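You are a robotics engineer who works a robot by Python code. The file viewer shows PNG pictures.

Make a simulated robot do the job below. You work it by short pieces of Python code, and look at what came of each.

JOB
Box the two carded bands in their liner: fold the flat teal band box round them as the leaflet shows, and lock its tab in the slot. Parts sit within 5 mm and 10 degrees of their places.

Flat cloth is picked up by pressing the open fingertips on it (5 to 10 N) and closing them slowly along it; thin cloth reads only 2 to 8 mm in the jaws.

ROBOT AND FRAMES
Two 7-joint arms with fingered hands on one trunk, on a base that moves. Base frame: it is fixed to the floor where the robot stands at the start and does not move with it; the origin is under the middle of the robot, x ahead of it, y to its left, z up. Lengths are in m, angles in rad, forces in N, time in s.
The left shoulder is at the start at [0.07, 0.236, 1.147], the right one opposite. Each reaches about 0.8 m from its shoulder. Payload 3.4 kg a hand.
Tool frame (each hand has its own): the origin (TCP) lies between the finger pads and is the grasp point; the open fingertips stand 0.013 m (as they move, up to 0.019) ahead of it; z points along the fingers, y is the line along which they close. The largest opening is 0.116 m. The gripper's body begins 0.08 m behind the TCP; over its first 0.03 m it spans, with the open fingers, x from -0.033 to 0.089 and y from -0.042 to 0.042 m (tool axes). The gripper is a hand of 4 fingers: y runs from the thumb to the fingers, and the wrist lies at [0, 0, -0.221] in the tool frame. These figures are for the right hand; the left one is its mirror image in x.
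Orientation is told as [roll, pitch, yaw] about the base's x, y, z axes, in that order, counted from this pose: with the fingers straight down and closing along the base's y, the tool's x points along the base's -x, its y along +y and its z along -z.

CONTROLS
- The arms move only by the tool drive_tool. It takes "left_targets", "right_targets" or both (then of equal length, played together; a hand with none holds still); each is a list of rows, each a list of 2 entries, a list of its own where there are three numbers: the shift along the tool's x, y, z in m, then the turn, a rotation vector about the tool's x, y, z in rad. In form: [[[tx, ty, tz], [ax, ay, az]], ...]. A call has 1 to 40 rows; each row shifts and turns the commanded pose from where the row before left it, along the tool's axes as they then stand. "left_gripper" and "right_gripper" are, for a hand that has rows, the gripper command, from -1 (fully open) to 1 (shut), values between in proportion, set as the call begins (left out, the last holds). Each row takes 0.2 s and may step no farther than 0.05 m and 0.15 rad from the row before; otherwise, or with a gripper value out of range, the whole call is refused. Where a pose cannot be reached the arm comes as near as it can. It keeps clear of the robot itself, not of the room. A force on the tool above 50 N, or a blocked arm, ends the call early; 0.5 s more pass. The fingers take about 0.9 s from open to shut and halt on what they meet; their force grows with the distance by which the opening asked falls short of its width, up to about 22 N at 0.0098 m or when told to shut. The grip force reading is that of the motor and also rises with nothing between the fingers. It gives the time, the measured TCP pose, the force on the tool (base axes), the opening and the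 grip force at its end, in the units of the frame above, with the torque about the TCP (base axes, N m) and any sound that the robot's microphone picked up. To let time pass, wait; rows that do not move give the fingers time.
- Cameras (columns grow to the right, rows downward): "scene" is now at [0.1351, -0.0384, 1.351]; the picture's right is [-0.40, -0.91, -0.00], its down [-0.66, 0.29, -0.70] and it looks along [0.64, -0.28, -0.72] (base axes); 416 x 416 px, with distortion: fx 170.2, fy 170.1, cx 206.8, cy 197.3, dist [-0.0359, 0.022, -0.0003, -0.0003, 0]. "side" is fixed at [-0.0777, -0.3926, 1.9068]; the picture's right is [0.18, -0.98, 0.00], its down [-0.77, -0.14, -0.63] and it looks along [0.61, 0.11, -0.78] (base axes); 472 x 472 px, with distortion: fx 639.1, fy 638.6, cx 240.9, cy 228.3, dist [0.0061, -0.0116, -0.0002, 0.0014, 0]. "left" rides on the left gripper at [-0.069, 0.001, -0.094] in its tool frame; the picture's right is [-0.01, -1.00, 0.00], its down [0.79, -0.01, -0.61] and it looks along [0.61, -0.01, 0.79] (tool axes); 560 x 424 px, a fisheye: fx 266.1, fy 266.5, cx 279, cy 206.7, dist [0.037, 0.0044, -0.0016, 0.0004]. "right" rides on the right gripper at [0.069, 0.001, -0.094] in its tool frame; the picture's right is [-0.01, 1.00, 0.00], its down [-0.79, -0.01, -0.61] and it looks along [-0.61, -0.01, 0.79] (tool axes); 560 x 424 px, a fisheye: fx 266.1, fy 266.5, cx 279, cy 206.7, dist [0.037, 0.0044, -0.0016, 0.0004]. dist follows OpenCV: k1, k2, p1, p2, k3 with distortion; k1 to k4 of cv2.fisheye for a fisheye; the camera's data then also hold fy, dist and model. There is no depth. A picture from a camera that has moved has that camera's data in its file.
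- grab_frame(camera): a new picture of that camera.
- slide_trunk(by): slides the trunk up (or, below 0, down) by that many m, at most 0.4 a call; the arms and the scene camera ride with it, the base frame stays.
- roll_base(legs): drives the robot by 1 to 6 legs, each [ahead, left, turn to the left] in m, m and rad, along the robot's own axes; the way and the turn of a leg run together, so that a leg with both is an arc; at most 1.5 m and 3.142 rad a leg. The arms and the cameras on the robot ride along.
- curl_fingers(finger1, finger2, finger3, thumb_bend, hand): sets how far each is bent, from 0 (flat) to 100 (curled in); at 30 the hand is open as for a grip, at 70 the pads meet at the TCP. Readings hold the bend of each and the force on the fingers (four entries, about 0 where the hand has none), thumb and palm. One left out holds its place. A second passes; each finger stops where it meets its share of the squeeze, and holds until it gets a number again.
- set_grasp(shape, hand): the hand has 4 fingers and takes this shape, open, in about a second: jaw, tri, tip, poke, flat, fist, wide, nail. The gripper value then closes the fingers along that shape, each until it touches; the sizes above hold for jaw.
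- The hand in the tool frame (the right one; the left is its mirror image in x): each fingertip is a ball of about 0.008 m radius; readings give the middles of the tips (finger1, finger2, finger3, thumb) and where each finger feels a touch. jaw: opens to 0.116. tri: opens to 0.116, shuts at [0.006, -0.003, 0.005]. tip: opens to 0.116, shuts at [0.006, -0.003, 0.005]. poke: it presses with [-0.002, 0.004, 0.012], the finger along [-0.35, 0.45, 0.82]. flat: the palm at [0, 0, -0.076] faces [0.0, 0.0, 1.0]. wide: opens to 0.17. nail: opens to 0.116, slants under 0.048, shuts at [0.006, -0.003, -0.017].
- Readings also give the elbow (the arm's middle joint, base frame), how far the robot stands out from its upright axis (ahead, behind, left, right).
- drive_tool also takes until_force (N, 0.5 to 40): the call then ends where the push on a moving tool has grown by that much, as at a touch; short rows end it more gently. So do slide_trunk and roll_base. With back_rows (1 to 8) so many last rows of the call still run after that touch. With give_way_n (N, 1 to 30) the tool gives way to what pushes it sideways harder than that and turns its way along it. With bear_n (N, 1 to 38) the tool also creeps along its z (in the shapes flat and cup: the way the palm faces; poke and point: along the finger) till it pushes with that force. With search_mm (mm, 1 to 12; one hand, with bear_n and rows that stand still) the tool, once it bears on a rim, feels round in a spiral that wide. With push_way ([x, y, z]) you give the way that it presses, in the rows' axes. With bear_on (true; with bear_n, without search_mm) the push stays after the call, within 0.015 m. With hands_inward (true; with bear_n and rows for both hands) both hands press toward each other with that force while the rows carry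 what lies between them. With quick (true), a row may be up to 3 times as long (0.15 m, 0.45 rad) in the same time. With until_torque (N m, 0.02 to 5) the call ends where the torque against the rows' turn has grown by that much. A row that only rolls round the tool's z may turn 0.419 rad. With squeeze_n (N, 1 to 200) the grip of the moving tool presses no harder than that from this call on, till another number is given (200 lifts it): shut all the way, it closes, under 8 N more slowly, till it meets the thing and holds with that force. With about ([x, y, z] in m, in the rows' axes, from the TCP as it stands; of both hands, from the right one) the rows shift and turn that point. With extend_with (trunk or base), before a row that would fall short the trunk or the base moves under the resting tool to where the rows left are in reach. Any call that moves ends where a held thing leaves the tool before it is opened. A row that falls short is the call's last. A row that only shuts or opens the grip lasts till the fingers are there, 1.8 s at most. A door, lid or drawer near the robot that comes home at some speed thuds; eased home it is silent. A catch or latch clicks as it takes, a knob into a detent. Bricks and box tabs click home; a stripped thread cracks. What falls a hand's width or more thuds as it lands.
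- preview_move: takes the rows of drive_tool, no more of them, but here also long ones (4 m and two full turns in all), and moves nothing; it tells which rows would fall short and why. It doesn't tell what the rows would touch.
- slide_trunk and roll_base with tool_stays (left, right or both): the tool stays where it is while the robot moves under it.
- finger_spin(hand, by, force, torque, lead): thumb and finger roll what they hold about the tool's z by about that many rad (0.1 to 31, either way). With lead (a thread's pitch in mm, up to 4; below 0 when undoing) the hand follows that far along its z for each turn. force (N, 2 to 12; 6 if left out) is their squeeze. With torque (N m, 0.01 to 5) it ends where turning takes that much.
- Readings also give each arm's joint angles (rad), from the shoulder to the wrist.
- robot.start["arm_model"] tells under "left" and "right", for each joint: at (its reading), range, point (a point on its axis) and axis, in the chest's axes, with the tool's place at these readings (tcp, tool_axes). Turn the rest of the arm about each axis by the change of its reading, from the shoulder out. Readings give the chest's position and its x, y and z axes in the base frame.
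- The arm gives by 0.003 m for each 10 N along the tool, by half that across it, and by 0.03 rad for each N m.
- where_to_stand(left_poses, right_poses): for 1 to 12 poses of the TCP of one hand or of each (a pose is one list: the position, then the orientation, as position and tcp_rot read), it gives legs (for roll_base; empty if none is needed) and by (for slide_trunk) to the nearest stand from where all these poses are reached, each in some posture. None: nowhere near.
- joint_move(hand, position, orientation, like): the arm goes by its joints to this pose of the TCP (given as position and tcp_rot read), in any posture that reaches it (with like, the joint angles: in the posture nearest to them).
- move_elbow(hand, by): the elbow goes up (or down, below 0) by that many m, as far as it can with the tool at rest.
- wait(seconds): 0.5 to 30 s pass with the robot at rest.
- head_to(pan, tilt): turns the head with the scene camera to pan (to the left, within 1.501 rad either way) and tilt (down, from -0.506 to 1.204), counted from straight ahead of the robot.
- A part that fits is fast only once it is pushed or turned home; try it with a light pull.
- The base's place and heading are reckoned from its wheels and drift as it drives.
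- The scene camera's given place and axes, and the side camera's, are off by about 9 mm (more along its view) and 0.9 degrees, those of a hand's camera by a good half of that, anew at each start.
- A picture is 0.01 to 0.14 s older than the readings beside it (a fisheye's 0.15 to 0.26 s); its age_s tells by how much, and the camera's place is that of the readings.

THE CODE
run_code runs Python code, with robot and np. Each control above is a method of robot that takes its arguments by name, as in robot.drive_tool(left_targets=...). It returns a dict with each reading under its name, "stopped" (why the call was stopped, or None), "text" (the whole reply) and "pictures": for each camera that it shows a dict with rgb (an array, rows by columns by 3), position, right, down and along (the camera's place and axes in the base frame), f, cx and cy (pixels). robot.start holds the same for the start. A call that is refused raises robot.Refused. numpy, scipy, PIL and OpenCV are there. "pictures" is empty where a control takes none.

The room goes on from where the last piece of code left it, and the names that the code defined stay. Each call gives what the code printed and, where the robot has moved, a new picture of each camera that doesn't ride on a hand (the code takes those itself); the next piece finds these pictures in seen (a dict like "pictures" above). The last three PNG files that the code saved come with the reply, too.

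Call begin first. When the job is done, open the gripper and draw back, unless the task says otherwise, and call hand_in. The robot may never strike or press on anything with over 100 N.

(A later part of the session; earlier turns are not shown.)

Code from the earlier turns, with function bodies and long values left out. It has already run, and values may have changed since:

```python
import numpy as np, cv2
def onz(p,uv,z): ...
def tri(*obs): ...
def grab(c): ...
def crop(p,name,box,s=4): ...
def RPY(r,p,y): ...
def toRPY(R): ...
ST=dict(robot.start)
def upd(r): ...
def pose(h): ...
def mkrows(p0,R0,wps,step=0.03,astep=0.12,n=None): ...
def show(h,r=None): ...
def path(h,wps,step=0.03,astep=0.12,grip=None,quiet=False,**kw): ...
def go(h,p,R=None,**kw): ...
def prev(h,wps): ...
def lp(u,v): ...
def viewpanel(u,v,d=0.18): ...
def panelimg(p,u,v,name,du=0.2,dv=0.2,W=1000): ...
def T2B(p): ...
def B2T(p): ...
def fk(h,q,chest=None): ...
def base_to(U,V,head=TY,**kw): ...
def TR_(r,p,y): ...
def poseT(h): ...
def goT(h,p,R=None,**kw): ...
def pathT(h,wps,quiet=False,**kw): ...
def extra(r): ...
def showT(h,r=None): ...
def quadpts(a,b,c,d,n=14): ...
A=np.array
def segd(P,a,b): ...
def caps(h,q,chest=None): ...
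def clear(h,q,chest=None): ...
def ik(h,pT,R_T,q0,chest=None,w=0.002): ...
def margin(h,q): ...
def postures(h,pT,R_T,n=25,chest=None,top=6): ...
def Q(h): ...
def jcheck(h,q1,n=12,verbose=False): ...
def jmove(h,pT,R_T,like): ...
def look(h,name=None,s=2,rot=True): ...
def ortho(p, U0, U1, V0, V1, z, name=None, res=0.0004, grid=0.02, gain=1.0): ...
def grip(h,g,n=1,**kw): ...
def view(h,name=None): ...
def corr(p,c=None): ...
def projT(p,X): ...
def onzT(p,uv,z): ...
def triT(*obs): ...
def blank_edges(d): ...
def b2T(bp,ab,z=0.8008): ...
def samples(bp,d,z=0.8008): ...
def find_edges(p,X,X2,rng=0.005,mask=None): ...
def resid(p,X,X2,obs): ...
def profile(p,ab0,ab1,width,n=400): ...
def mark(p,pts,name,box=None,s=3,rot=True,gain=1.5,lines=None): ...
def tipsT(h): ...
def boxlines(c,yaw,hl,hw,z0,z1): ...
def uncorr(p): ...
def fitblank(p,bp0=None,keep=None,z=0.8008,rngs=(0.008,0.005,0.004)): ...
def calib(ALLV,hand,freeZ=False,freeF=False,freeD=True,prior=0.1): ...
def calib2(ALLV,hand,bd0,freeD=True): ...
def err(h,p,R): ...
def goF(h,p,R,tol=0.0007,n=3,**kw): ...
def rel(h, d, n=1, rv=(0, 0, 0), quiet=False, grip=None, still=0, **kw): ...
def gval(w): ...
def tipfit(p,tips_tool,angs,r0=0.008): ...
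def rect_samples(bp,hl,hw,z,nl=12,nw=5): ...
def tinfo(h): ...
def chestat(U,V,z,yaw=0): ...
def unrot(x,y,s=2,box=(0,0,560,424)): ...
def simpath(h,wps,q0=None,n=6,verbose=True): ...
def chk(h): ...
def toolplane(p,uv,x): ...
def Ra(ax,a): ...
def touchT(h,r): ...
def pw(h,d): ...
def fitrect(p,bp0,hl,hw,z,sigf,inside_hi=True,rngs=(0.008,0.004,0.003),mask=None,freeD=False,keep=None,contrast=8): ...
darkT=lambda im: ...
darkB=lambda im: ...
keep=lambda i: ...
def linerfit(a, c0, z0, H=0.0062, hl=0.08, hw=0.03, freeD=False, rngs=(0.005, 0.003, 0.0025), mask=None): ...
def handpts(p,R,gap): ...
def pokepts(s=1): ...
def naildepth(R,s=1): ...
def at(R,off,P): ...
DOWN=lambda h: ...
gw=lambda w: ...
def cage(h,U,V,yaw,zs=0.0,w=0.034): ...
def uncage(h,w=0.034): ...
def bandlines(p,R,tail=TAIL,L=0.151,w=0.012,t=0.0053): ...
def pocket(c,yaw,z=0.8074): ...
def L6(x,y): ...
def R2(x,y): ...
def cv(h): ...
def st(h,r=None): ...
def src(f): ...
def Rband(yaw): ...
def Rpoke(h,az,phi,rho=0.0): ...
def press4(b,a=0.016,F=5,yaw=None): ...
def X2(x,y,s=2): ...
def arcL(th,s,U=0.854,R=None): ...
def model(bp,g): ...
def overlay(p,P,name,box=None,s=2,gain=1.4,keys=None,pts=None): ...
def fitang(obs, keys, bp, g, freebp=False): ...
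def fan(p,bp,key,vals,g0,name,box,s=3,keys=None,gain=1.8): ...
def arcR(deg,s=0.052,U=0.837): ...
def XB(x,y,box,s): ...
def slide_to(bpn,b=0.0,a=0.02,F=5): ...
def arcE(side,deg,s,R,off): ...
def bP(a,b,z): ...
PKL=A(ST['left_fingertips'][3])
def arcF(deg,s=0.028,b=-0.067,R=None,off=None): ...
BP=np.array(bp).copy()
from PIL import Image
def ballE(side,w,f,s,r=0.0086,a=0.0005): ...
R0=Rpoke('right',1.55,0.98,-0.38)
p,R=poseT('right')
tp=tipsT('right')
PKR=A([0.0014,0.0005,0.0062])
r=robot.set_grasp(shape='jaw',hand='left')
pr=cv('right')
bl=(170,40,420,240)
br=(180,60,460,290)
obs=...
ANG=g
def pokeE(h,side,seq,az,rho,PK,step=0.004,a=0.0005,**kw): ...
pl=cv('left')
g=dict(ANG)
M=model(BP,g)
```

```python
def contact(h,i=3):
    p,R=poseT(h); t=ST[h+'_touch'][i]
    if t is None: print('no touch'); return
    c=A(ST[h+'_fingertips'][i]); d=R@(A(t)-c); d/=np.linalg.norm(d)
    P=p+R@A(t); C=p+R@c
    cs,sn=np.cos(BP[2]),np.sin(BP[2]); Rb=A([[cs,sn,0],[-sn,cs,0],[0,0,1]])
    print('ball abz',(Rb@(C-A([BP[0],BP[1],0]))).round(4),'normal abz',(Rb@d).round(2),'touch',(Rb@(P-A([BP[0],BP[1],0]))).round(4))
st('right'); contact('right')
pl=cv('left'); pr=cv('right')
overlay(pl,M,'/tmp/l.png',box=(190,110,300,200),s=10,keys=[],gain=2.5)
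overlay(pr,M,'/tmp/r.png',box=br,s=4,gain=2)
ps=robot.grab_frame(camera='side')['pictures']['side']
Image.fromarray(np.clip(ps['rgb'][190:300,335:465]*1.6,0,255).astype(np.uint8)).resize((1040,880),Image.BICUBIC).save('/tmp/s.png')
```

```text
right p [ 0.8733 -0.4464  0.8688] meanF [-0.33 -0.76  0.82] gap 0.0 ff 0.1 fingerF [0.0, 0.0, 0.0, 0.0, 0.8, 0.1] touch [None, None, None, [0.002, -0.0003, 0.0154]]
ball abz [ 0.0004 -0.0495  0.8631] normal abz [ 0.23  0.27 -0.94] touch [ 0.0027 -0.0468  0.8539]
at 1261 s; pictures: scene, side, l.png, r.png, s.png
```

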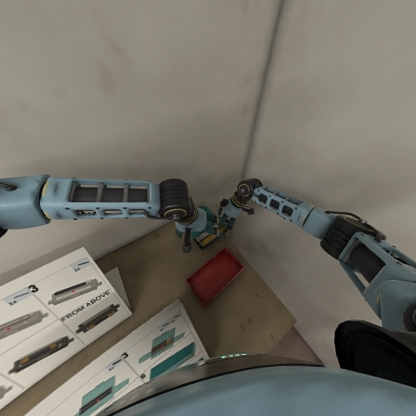

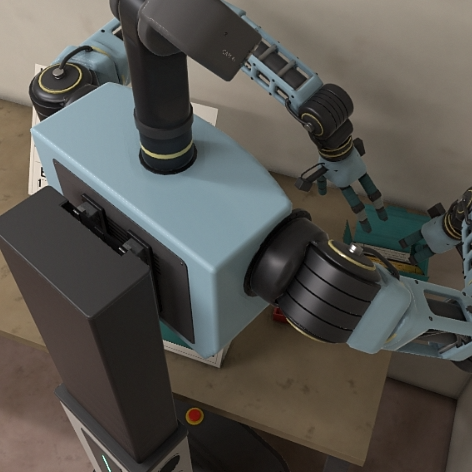

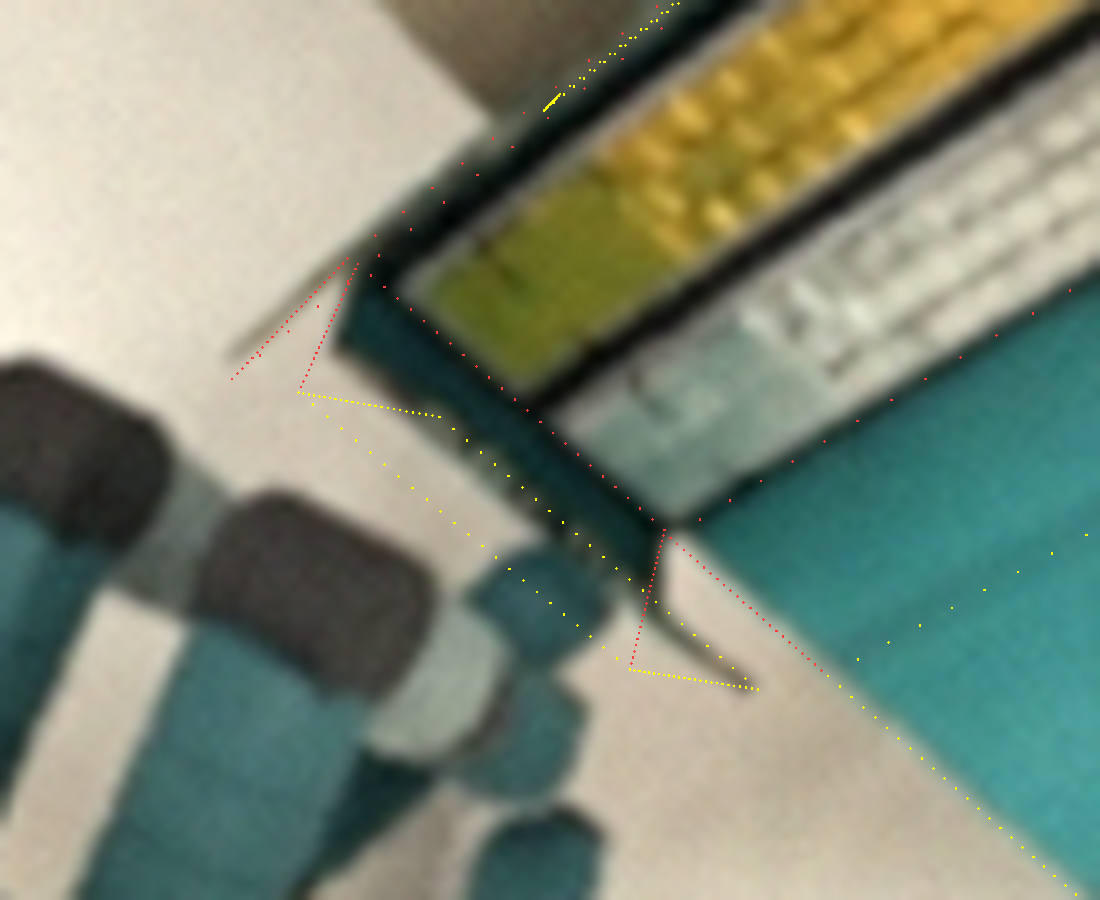

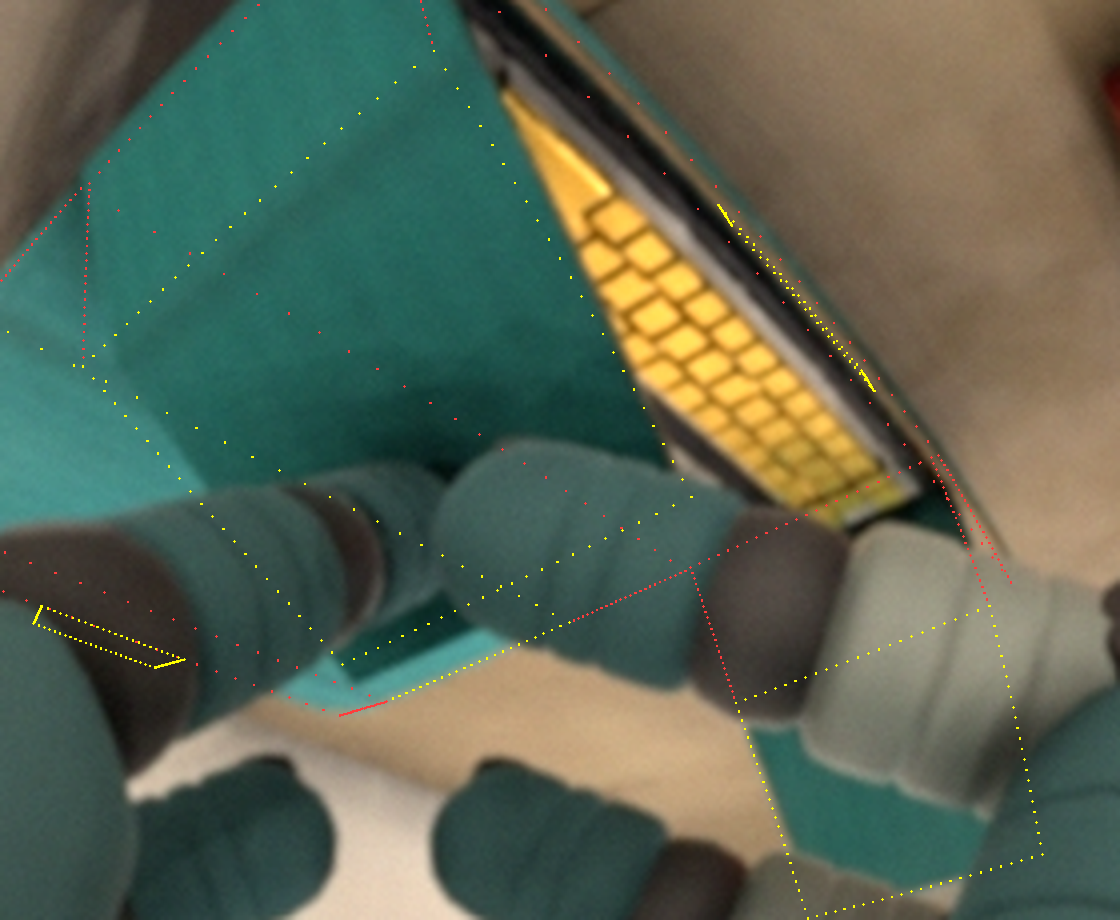

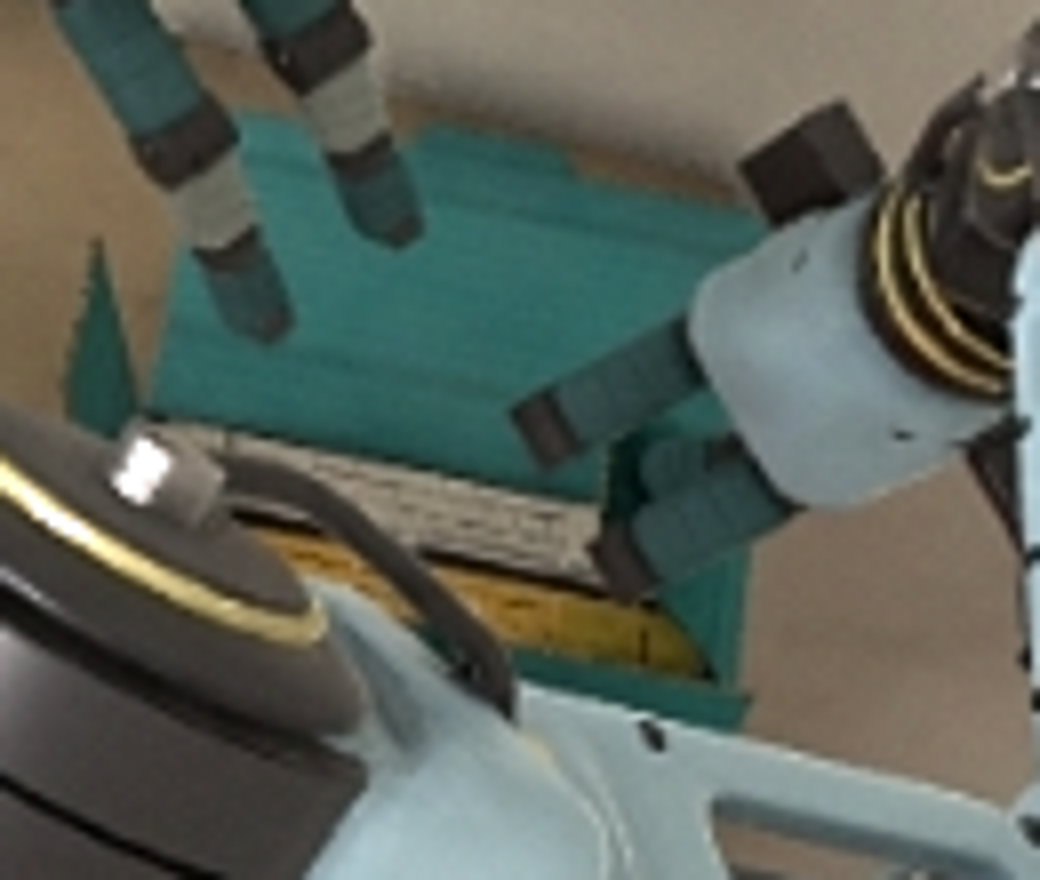

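```python
b10=(190,110,300,200)
obs=[(pl,XB(333,348,b10,10),'wr',1),(pl,XB(657,617,b10,10),'wr',2),(pl,XB(757,688,b10,10),'fr',2),(pr,XB(357,683,br,4),'fr',2)]
_,g=fitang(obs,['wr','fr'],BP,g)
pokeE('right',-1,[(109,42,0.036,0.90),(107,55,0.035,0.87),(104,70,0.033,0.84),(101,85,0.032,0.80)],1.55,-0.38,PKR,a=-0.001,step=0.003)
st('right'); contact('right')
pl=cv('left'); g.update(wr=101,fr=85); M=model(BP,g)
overlay(pl,M,'/tmp/l.png',box=(190,90,320,200),s=8,gain=2.5)
pr=cv('right'); overlay(pr,M,'/tmp/r.png',s=2,gain=1.6)
```

```text
{'wr': 110.6, 'fr': 27.4} [ 0.8669 -0.3968  0.1326] res px [-0.2  1.4  0.6  2.6  1.4  0.5  0.9  1.3]
right t 1264.5 p [ 0.8703 -0.441   0.8463] rpy [-0.052 -0.307  0.939] F [ 0.3 -0.3  1.3] gap 0.0 ff 0.1 stop None ['right_touch: [-, -, -, [0.002, -0.0022, 0.0154]]']
right p [ 0.8701 -0.4411  0.8466] meanF [-0.22  0.47  0.78] gap 0.0 ff 0.0 fingerF [0.0, 0.1, 0.0, 0.1, 0.7, 0.1] touch [None, None, None, [0.0026, -0.0027, 0.0152]]
ball abz [-0.0021 -0.0445  0.8408] normal abz [ 0.34 -0.07 -0.94] touch [ 0.0012 -0.0452  0.8315]
at 1266 s; pictures: scene, side, l.png, r.png
```

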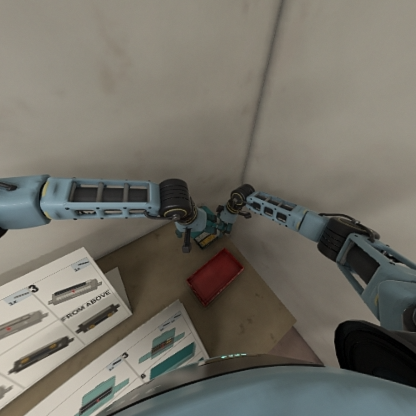

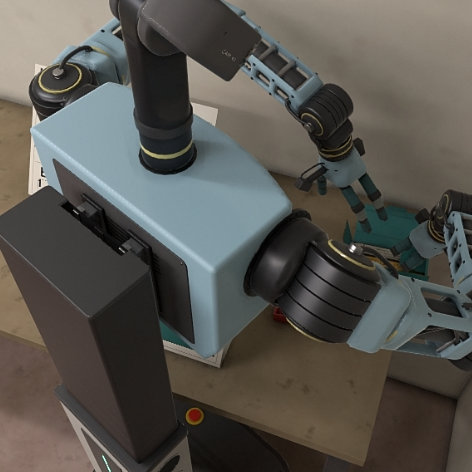

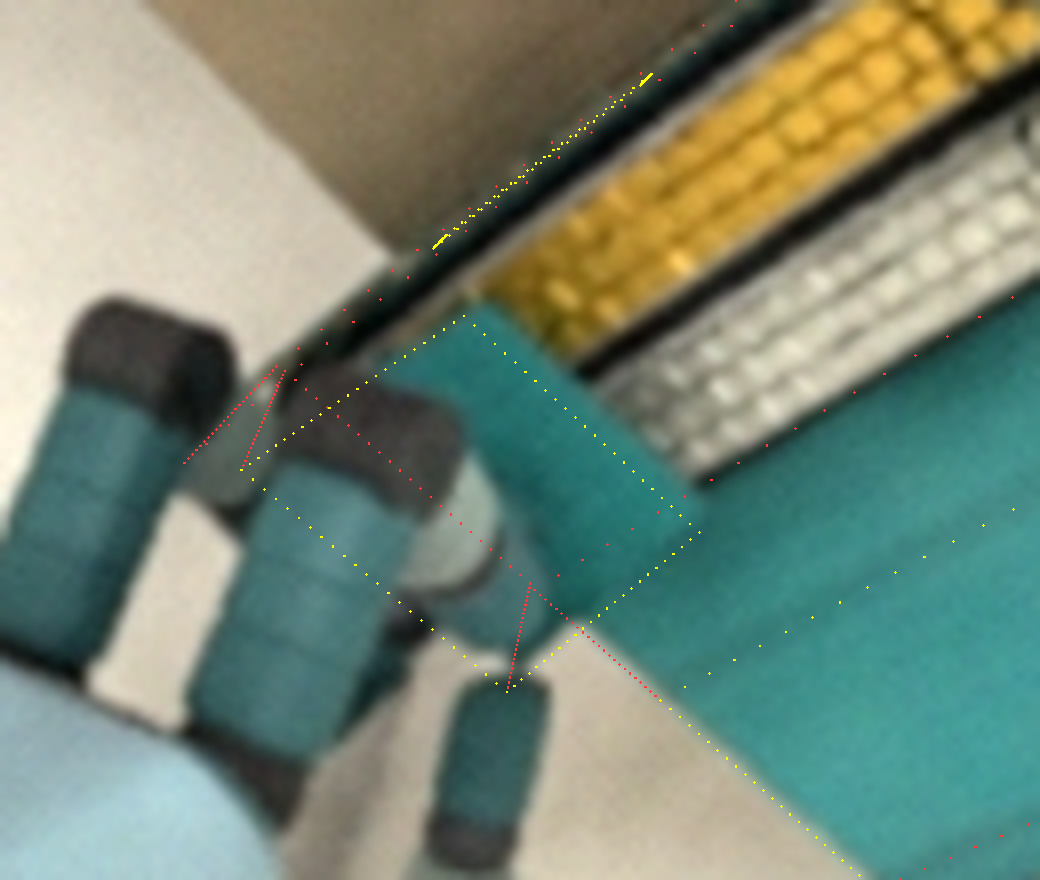

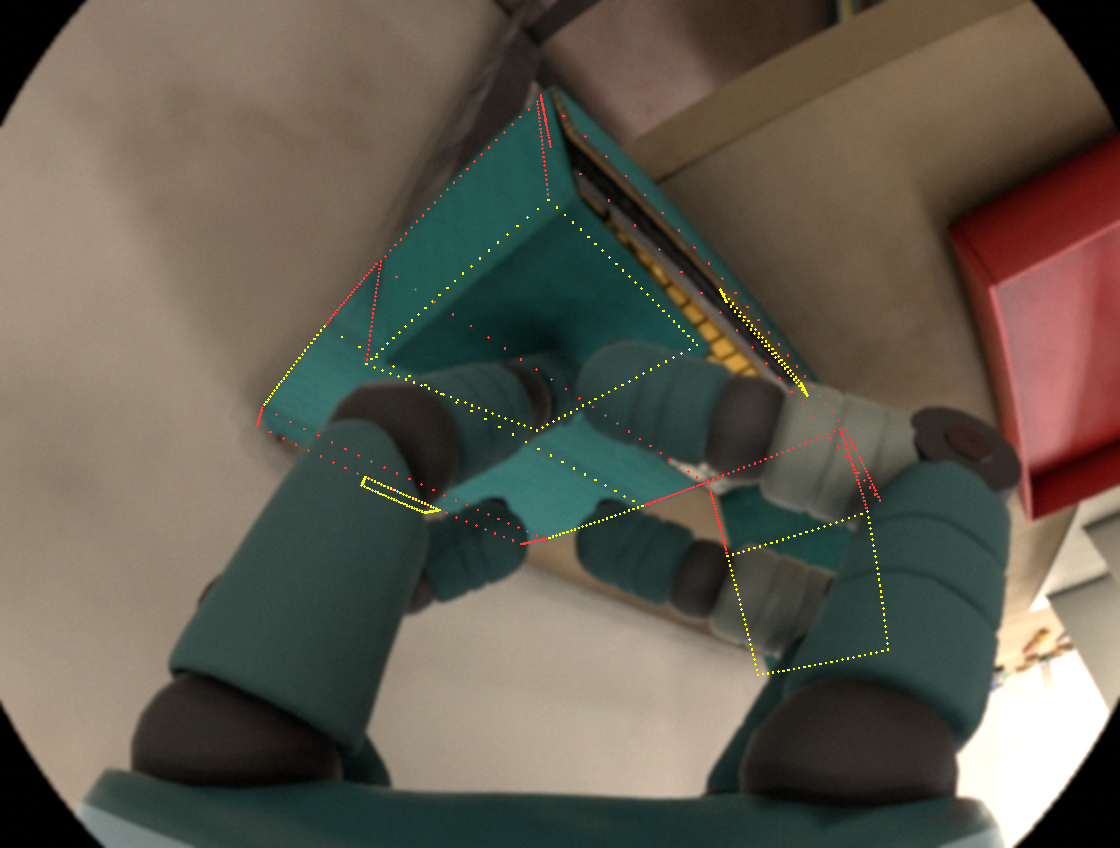

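```python
b8=(190,90,320,200)
obs=[(pl,XB(482,297,b8,8),'fr',1),(pl,XB(708,512,b8,8),'fr',2),(pr,X2(385,362),'wr',2),(pr,X2(575,205),'wr',1)]
_,g=fitang(obs,['wr','fr'],BP,g)
pokeE('right',-1,[(102,92,0.027,0.76),(98,102,0.026,0.72),(95,109,0.0255,0.70)],1.55,-0.38,PKR,a=-0.001,step=0.002)
st('right'); contact('right')
pl=cv('left'); g.update(wr=95,fr=109); M=model(BP,g)
overlay(pl,M,'/tmp/l.png',box=b8,s=8,gain=2.5)
pr=cv('right'); overlay(pr,M,'/tmp/r.png',s=2,gain=1.6)
```

```text
{'wr': 109.3, 'fr': 76.5} [ 0.8669 -0.3968  0.1326] res px [ 0.5 -0.   1.6  0.5 -0.4  3.7 -3.2  3.9]
right t 1267.7 p [ 0.8747 -0.4468  0.8407] rpy [-0.101 -0.227  0.955] F [0.6 1.5 4.4] gap 0.0 ff 0.1 stop None ['right_touch: [-, -, -, [0.0023, -0.0009, 0.0161]]']
right p [ 0.8747 -0.4471  0.8408] meanF [0.33 1.69 4.74] gap 0.0 ff 0.0 fingerF [0.0, 0.1, 0.0, 0.1, 4.8, 0.0] touch [None, None, None, [0.0017, -0.001, 0.016]]
ball abz [ 0.0004 -0.0503  0.8348] normal abz [ 0.36 -0.09 -0.93] touch [ 0.0042 -0.0513  0.825 ]
at 1269 s; pictures: scene, side, l.png, r.png
```

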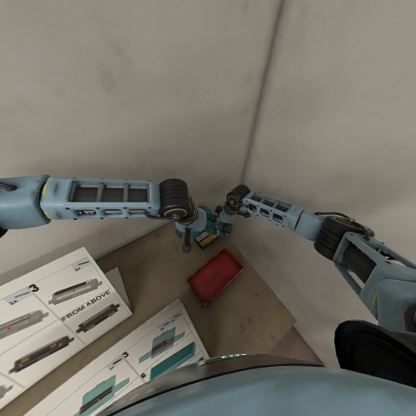

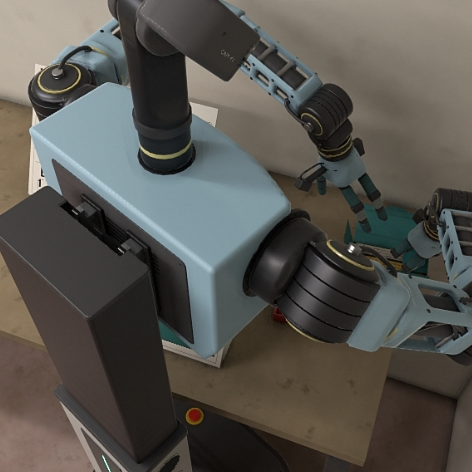

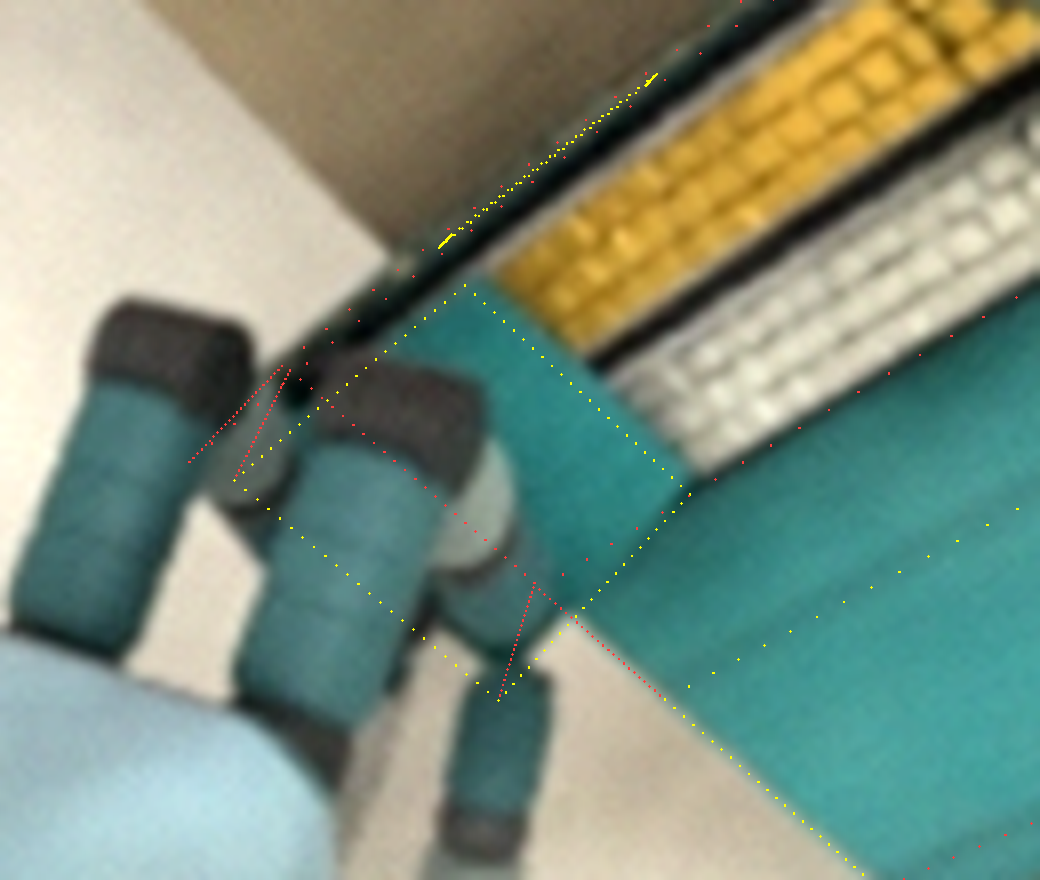

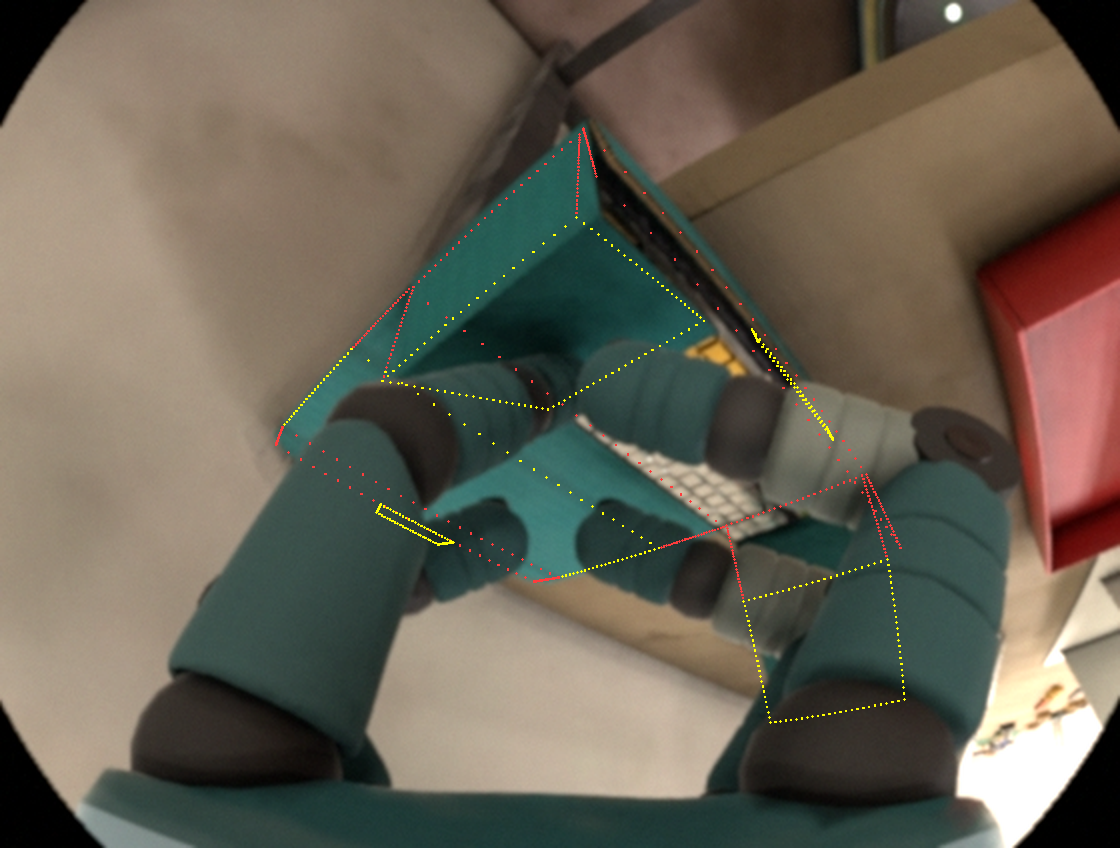

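```python
obs=[(pl,XB(475,270,b8,8),'fr',1),(pl,XB(695,478,b8,8),'fr',2),(pr,X2(598,217),'wr',1),(pr,X2(716,335),'fr',1)]
_,g=fitang(obs,['wr','fr'],BP,g)
bv=A([-np.sin(BP[2]),np.cos(BP[2]),0]); av=A([np.cos(BP[2]),np.sin(BP[2]),0])
rel('right',A([0,0,0.0012]),1); st('right')
rel('right',-0.003*bv+A([0,0,0.0003]),3); st('right'); contact('right')
pl=cv('left'); pr=cv('right'); g.update(wr=98,fr=104); M=model(BP,g)
overlay(pl,M,'/tmp/l.png',box=b8,s=8,gain=2.5); overlay(pr,M,'/tmp/r.png',box=(120,40,460,300),s=3,gain=1.8)
```

```text
{'wr': 100.4, 'fr': 101.2} [ 0.8669 -0.3968  0.1326] res px [ 0.4  1.1  1.2  1.5 -4.1  5.9 -1.2 -0.1]
right t 1270.1 p [ 0.8745 -0.4469  0.841 ] rpy [-0.1   -0.224  0.954] F [-1.8  0.4  3.5] gap 0.0 ff 0.0 stop None ['right_touch: [-, -, -, [0.002, -0.0013, 0.0153]]']
right p [ 0.8741 -0.4471  0.8413] meanF [-1.85  1.19  4.84] gap 0.0 ff 0.0 fingerF [0.0, 0.0, 0.0, 0.0, 4.8, 0.0] touch [None, None, None, [0.0014, -0.0022, 0.0157]]
right t 1271.4 p [ 0.874  -0.4484  0.8413] rpy [-0.1   -0.224  0.954] F [-1.5  0.6  3.1] gap 0.0 ff 0.2 stop None ['right_touch: [-, -, -, [0.0022, -0.0023, 0.0158]]']
right p [ 0.8738 -0.4484  0.8414] meanF [-0.7   1.09  4.6 ] gap 0.0 ff 0.1 fingerF [0.0, 0.0, 0.0, 0.0, 4.9, 0.0] touch [None, None, None, [0.0018, -0.0026, 0.0155]]
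ball abz [-0.0004 -0.052   0.835 ] normal abz [ 0.45 -0.17 -0.88] touch [ 0.0041 -0.0537  0.8262]
at 1273 s; pictures: scene, side, l.png, r.png
```

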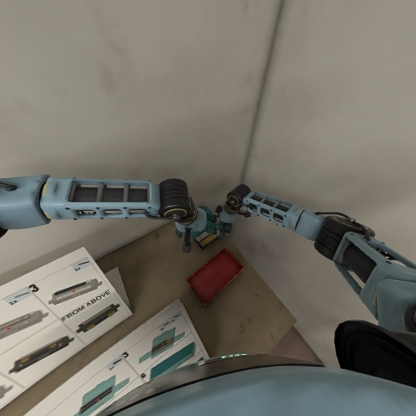

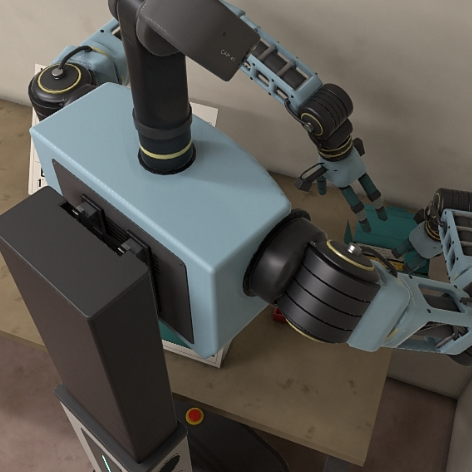

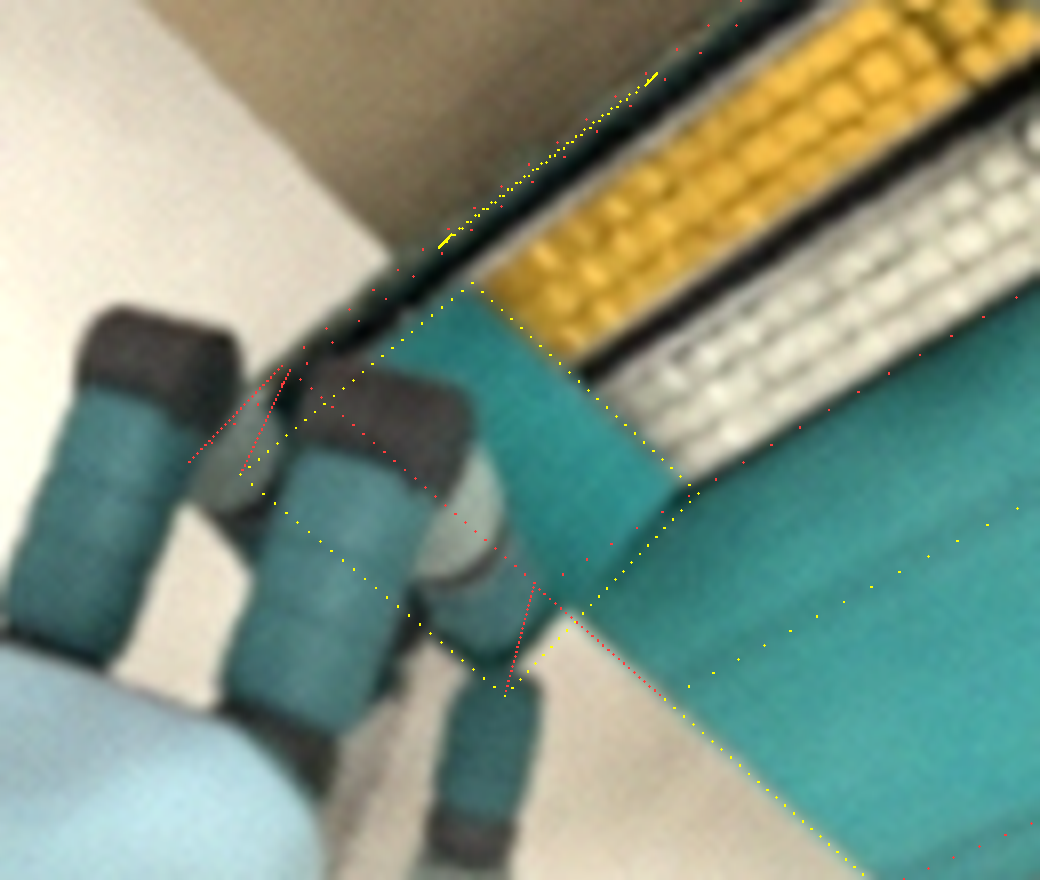

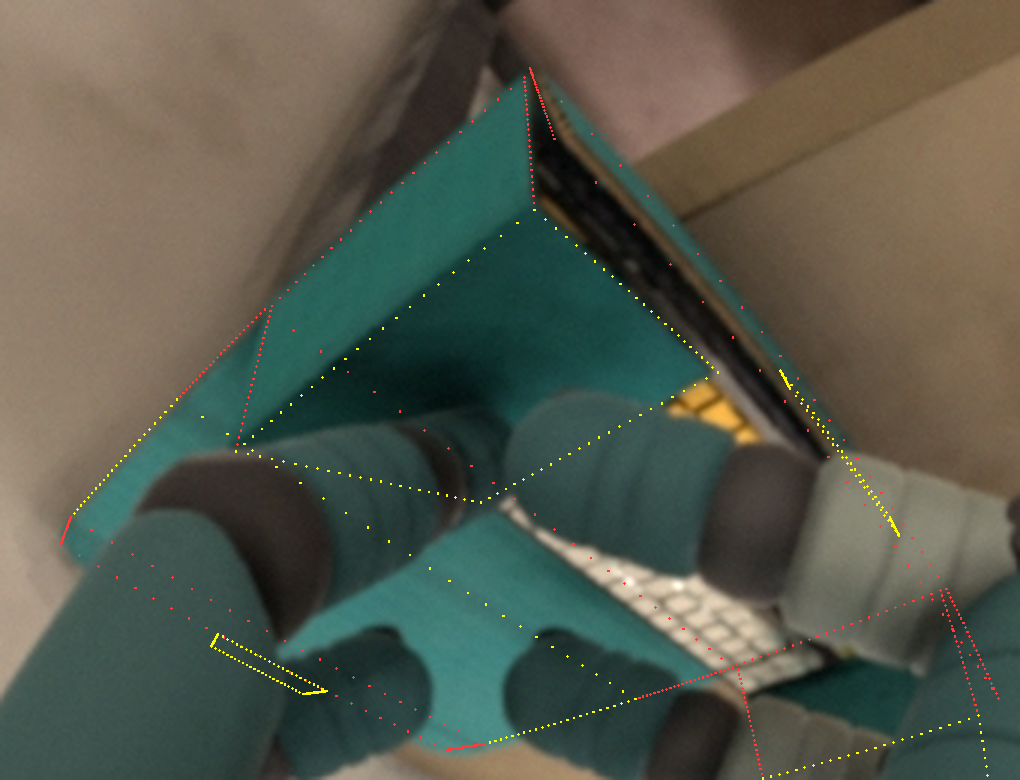

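```python
upd(robot.wait(seconds=30)); st('right')
rel('right',A([0,0,0.012]),4)
rel('right',A([0,0,0.04])-0.01*bv,4)
rel('right',A([0,0,0.03])-0.03*bv,2)
robot.wait(seconds=2)
pl=cv('left'); pr=cv('right'); g.update(wr=84,fr=86); M=model(BP,g)
overlay(pl,M,'/tmp/l.png',box=bl,s=5,gain=2.2); overlay(pr,M,'/tmp/r.png',box=(160,40,460,300),s=4,gain=1.8)
```

```text
right p [ 0.8752 -0.4506  0.841 ] meanF [-0.09  0.89  1.36] gap 0.0 ff 0.0 fingerF [0.0, 0.1, 0.0, 0.0, 1.7, 0.0] touch [None, None, None, [0.0031, -0.0019, 0.0157]]
right t 1304.8 p [ 0.8754 -0.4509  0.8518] rpy [-0.1   -0.224  0.954] F [ 0.6  0.9 -0.1] gap 0.0 ff 0.0 stop None []
right t 1306.1 p [ 0.8761 -0.4609  0.8916] rpy [-0.104 -0.225  0.952] F [ 0.1 -0.3 -0.3] gap 0.0 ff 0.1 stop None []
right t 1307.1 p [ 0.8802 -0.4921  0.9206] rpy [-0.101 -0.227  0.953] F [ 0.4  0.3 -0.5] gap 0.0 ff 0.0 stop None []
at 1310 s; pictures: scene, side, l.png, r.png
```

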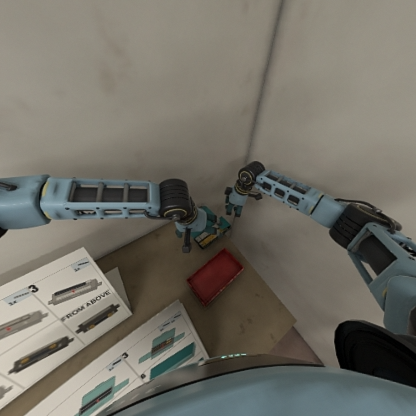

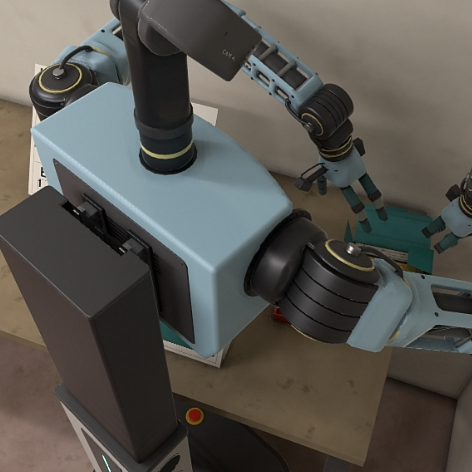

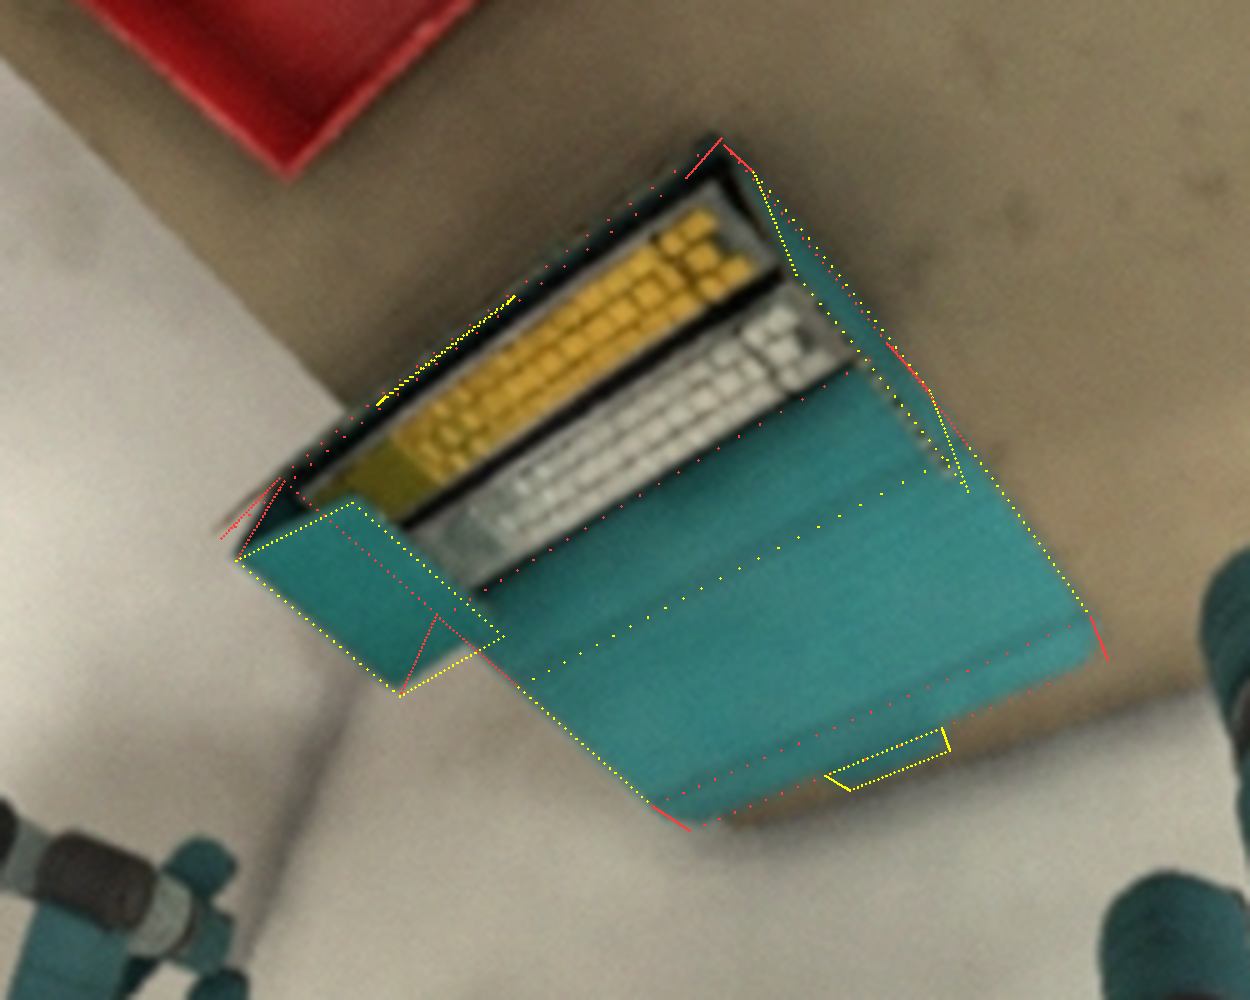

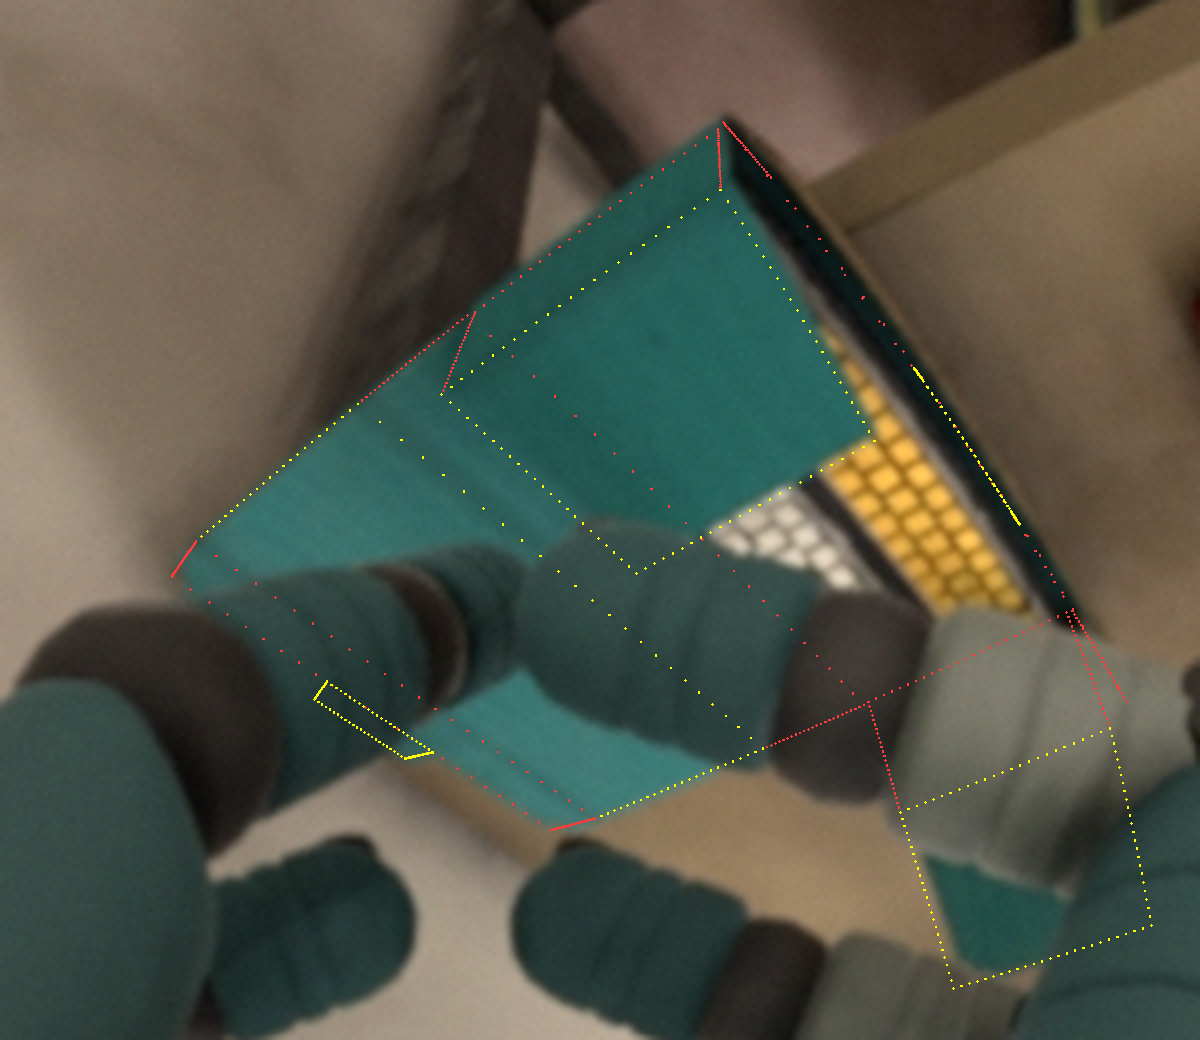

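```python
ANG.update(wr=85,fr=87)
goT('right',(0.865,-0.53,0.96),Rpoke('right',1.55,0.80,-0.38))
upd(robot.set_grasp(shape='jaw',hand='right'))
upd(robot.set_grasp(shape='poke',hand='left')); print(ST['left_fingertips'])
seqL=[(70,8,0.044,0.95),(95,14,0.042,0.95),(108,30,0.038,0.92),(108,55,0.034,0.87),(104,82,0.029,0.80),(97,105,0.027,0.72)]
for az,rho in ((-1.45,0.1),(-1.45,0.25),(-1.5,0.0)):
    print(az,rho)
    R0=Rpoke('left',az,0.95,rho)
    w=[((0.85,-0.26,0.96),R0),(at(R0,PKL,ballE(1,70,8,0.045,0.022)),R0)]
    for ww,f,s,phi in seqL:
        R=Rpoke('left',az,phi,rho); w.append((at(R,PKL,ballE(1,ww,f,s)),R))
    simpath('left',w)
```

```text
right t 1311.0 p [ 0.8644 -0.5289  0.9601] rpy [-0.054 -0.303  0.944] F [ 1.2 -0.9 -1.2] gap 0.0 ff 0.1 stop None []
[[-0.0191, 0.011, -0.0168], [0.0183, 0.0118, -0.0164], [0.0192, -0.0118, -0.0193], [-0.0017, 0.002, 0.0063]]
-1.45 0.1
[ 0.85 -0.26  0.96] 0.0 [ 1.55  0.44 -1.97  1.79 -1.87  0.88  2.79] 0.21 (np.float64(0.112), 'fore-leaflet') worst (np.float64(0.101), 'cam-leaflet')
[ 0.852  -0.273   0.8773] 0.0 [ 1.38  0.31 -2.03  1.57 -1.98  0.75  2.78] 0.22 (np.float64(0.067), 'fore-leaflet') worst (np.float64(0.067), 'fore-leaflet')
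[ 0.8537 -0.2862  0.8791] 0.0 [ 1.38  0.27 -2.02  1.52 -1.95  0.76  2.76] 0.24 (np.float64(0.072), 'fore-leaflet') worst (np.float64(0.067), 'fore-leaflet')
[ 0.8587 -0.3235  0.8823] 0.0 [ 1.36  0.15 -1.98  1.35 -1.87  0.78  2.69] 0.31 (np.float64(0.087), 'fore-leaflet') worst (np.float64(0.067), 'fore-leaflet')
[ 0.862  -0.348   0.8701] 0.0 [ 1.3   0.03 -1.96  1.16 -1.8   0.8   2.59] 0.41 (np.float64(0.096), 'fore-leaflet') worst (np.float64(0.067), 'fore-leaflet')
[ 0.863  -0.3557  0.8565] 0.0 [ 1.26 -0.06 -1.95  1.   -1.75  0.85  2.5 ] 0.34 (np.float64(0.102), 'upper-leaflet') worst (np.float64(0.067), 'fore-leaflet')
[ 0.8627 -0.3535  0.8445] 0.0 [ 1.22 -0.14 -1.95  0.87 -1.71  0.91  2.43] 0.26 (np.float64(0.106), 'wrist-wall') worst (np.float64(0.067), 'fore-leaflet')
[ 0.862  -0.3484  0.8376] 0.0 [ 1.19 -0.21 -1.95  0.73 -1.67  0.99  2.36] 0.19 (np.float64(0.102), 'neck-table') worst (np.float64(0.067), 'fore-leaflet')
-1.45 0.25
[ 0.85 -0.26  0.96] 0.0 [ 1.58  0.41 -2.01  1.84 -2.01  0.89  2.83] 0.18 (np.float64(0.118), 'fore-leaflet') worst (np.float64(0.1), 'cam-leaflet')
[ 0.8514 -0.2731  0.8774] 0.0 [ 1.4   0.29 -2.07  1.62 -2.14  0.77  2.85] 0.15 (np.float64(0.073), 'fore-leaflet') worst (np.float64(0.073), 'fore-leaflet')
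[ 0.8532 -0.2863  0.8792] 0.0 [ 1.4   0.25 -2.06  1.57 -2.11  0.78  2.83] 0.18 (np.float64(0.079), 'fore-leaflet') worst (np.float64(0.073), 'fore-leaflet')
[ 0.8581 -0.3237  0.8824] 0.0 [ 1.38  0.13 -2.03  1.41 -2.02  0.78  2.75] 0.25 (np.float64(0.093), 'fore-leaflet') worst (np.float64(0.073), 'fore-leaflet')
[ 0.8614 -0.3481  0.8702] 0.0 [ 1.33  0.01 -2.01  1.22 -1.94  0.8   2.65] 0.36 (np.float64(0.101), 'fore-leaflet') worst (np.float64(0.073), 'fore-leaflet')
[ 0.8624 -0.3558  0.8566] 0.0 [ 1.29 -0.07 -2.01  1.07 -1.88  0.83  2.55] 0.33 (np.float64(0.106), 'upper-leaflet') worst (np.float64(0.073), 'fore-leaflet')
[ 0.8621 -0.3537  0.8446] 0.0 [ 1.25 -0.14 -2.01  0.95 -1.82  0.89  2.47] 0.27 (np.float64(0.105), 'cam-table') worst (np.float64(0.073), 'fore-leaflet')
[ 0.8615 -0.3486  0.8376] 0.0 [ 1.22 -0.2  -2.    0.83 -1.78  0.96  2.39] 0.2 (np.float64(0.101), 'neck-table') worst (np.float64(0.073), 'fore-leaflet')
-1.5 0.0
[ 0.85 -0.26  0.96] 0.0 [ 1.53  0.45 -1.93  1.75 -1.76  0.87  2.69] 0.31 (np.float64(0.107), 'wrist-wall') worst (np.float64(0.102), 'cam-leaflet')
[ 0.8524 -0.2729  0.8772] 0.0 [ 1.36  0.33 -1.99  1.52 -1.84  0.74  2.65] 0.35 (np.float64(0.06), 'fore-leaflet') worst (np.float64(0.06), 'fore-leaflet')
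[ 0.8541 -0.2861  0.879 ] 0.0 [ 1.35  0.29 -1.98  1.47 -1.81  0.75  2.63] 0.37 (np.float64(0.066), 'fore-leaflet') worst (np.float64(0.06), 'fore-leaflet')
[ 0.8591 -0.3235  0.8822] 0.0 [ 1.33  0.16 -1.94  1.3  -1.74  0.78  2.56] 0.44 (np.float64(0.081), 'fore-leaflet') worst (np.float64(0.06), 'fore-leaflet')
[ 0.8624 -0.3479  0.87  ] 0.0 [ 1.28  0.03 -1.92  1.1  -1.68  0.82  2.47] 0.43 (np.float64(0.091), 'fore-leaflet') worst (np.float64(0.06), 'fore-leaflet')
[ 0.8634 -0.3556  0.8564] 0.0 [ 1.24 -0.06 -1.91  0.94 -1.64  0.86  2.4 ] 0.34 (np.float64(0.092), 'wrist-wall') worst (np.float64(0.06), 'fore-leaflet')
[ 0.8631 -0.3535  0.8444] 0.0 [ 1.21 -0.15 -1.92  0.79 -1.61  0.93  2.33] 0.26 (np.float64(0.092), 'wrist-wall') worst (np.float64(0.06), 'fore-leaflet')
[ 0.8624 -0.3483  0.8375] 0.0 [ 1.18 -0.23 -1.92  0.64 -1.59  1.01  2.27] 0.17 (np.float64(0.091), 'wrist-wall') worst (np.float64(0.06), 'fore-leaflet')
at 1314 s; pictures: scene, side
```

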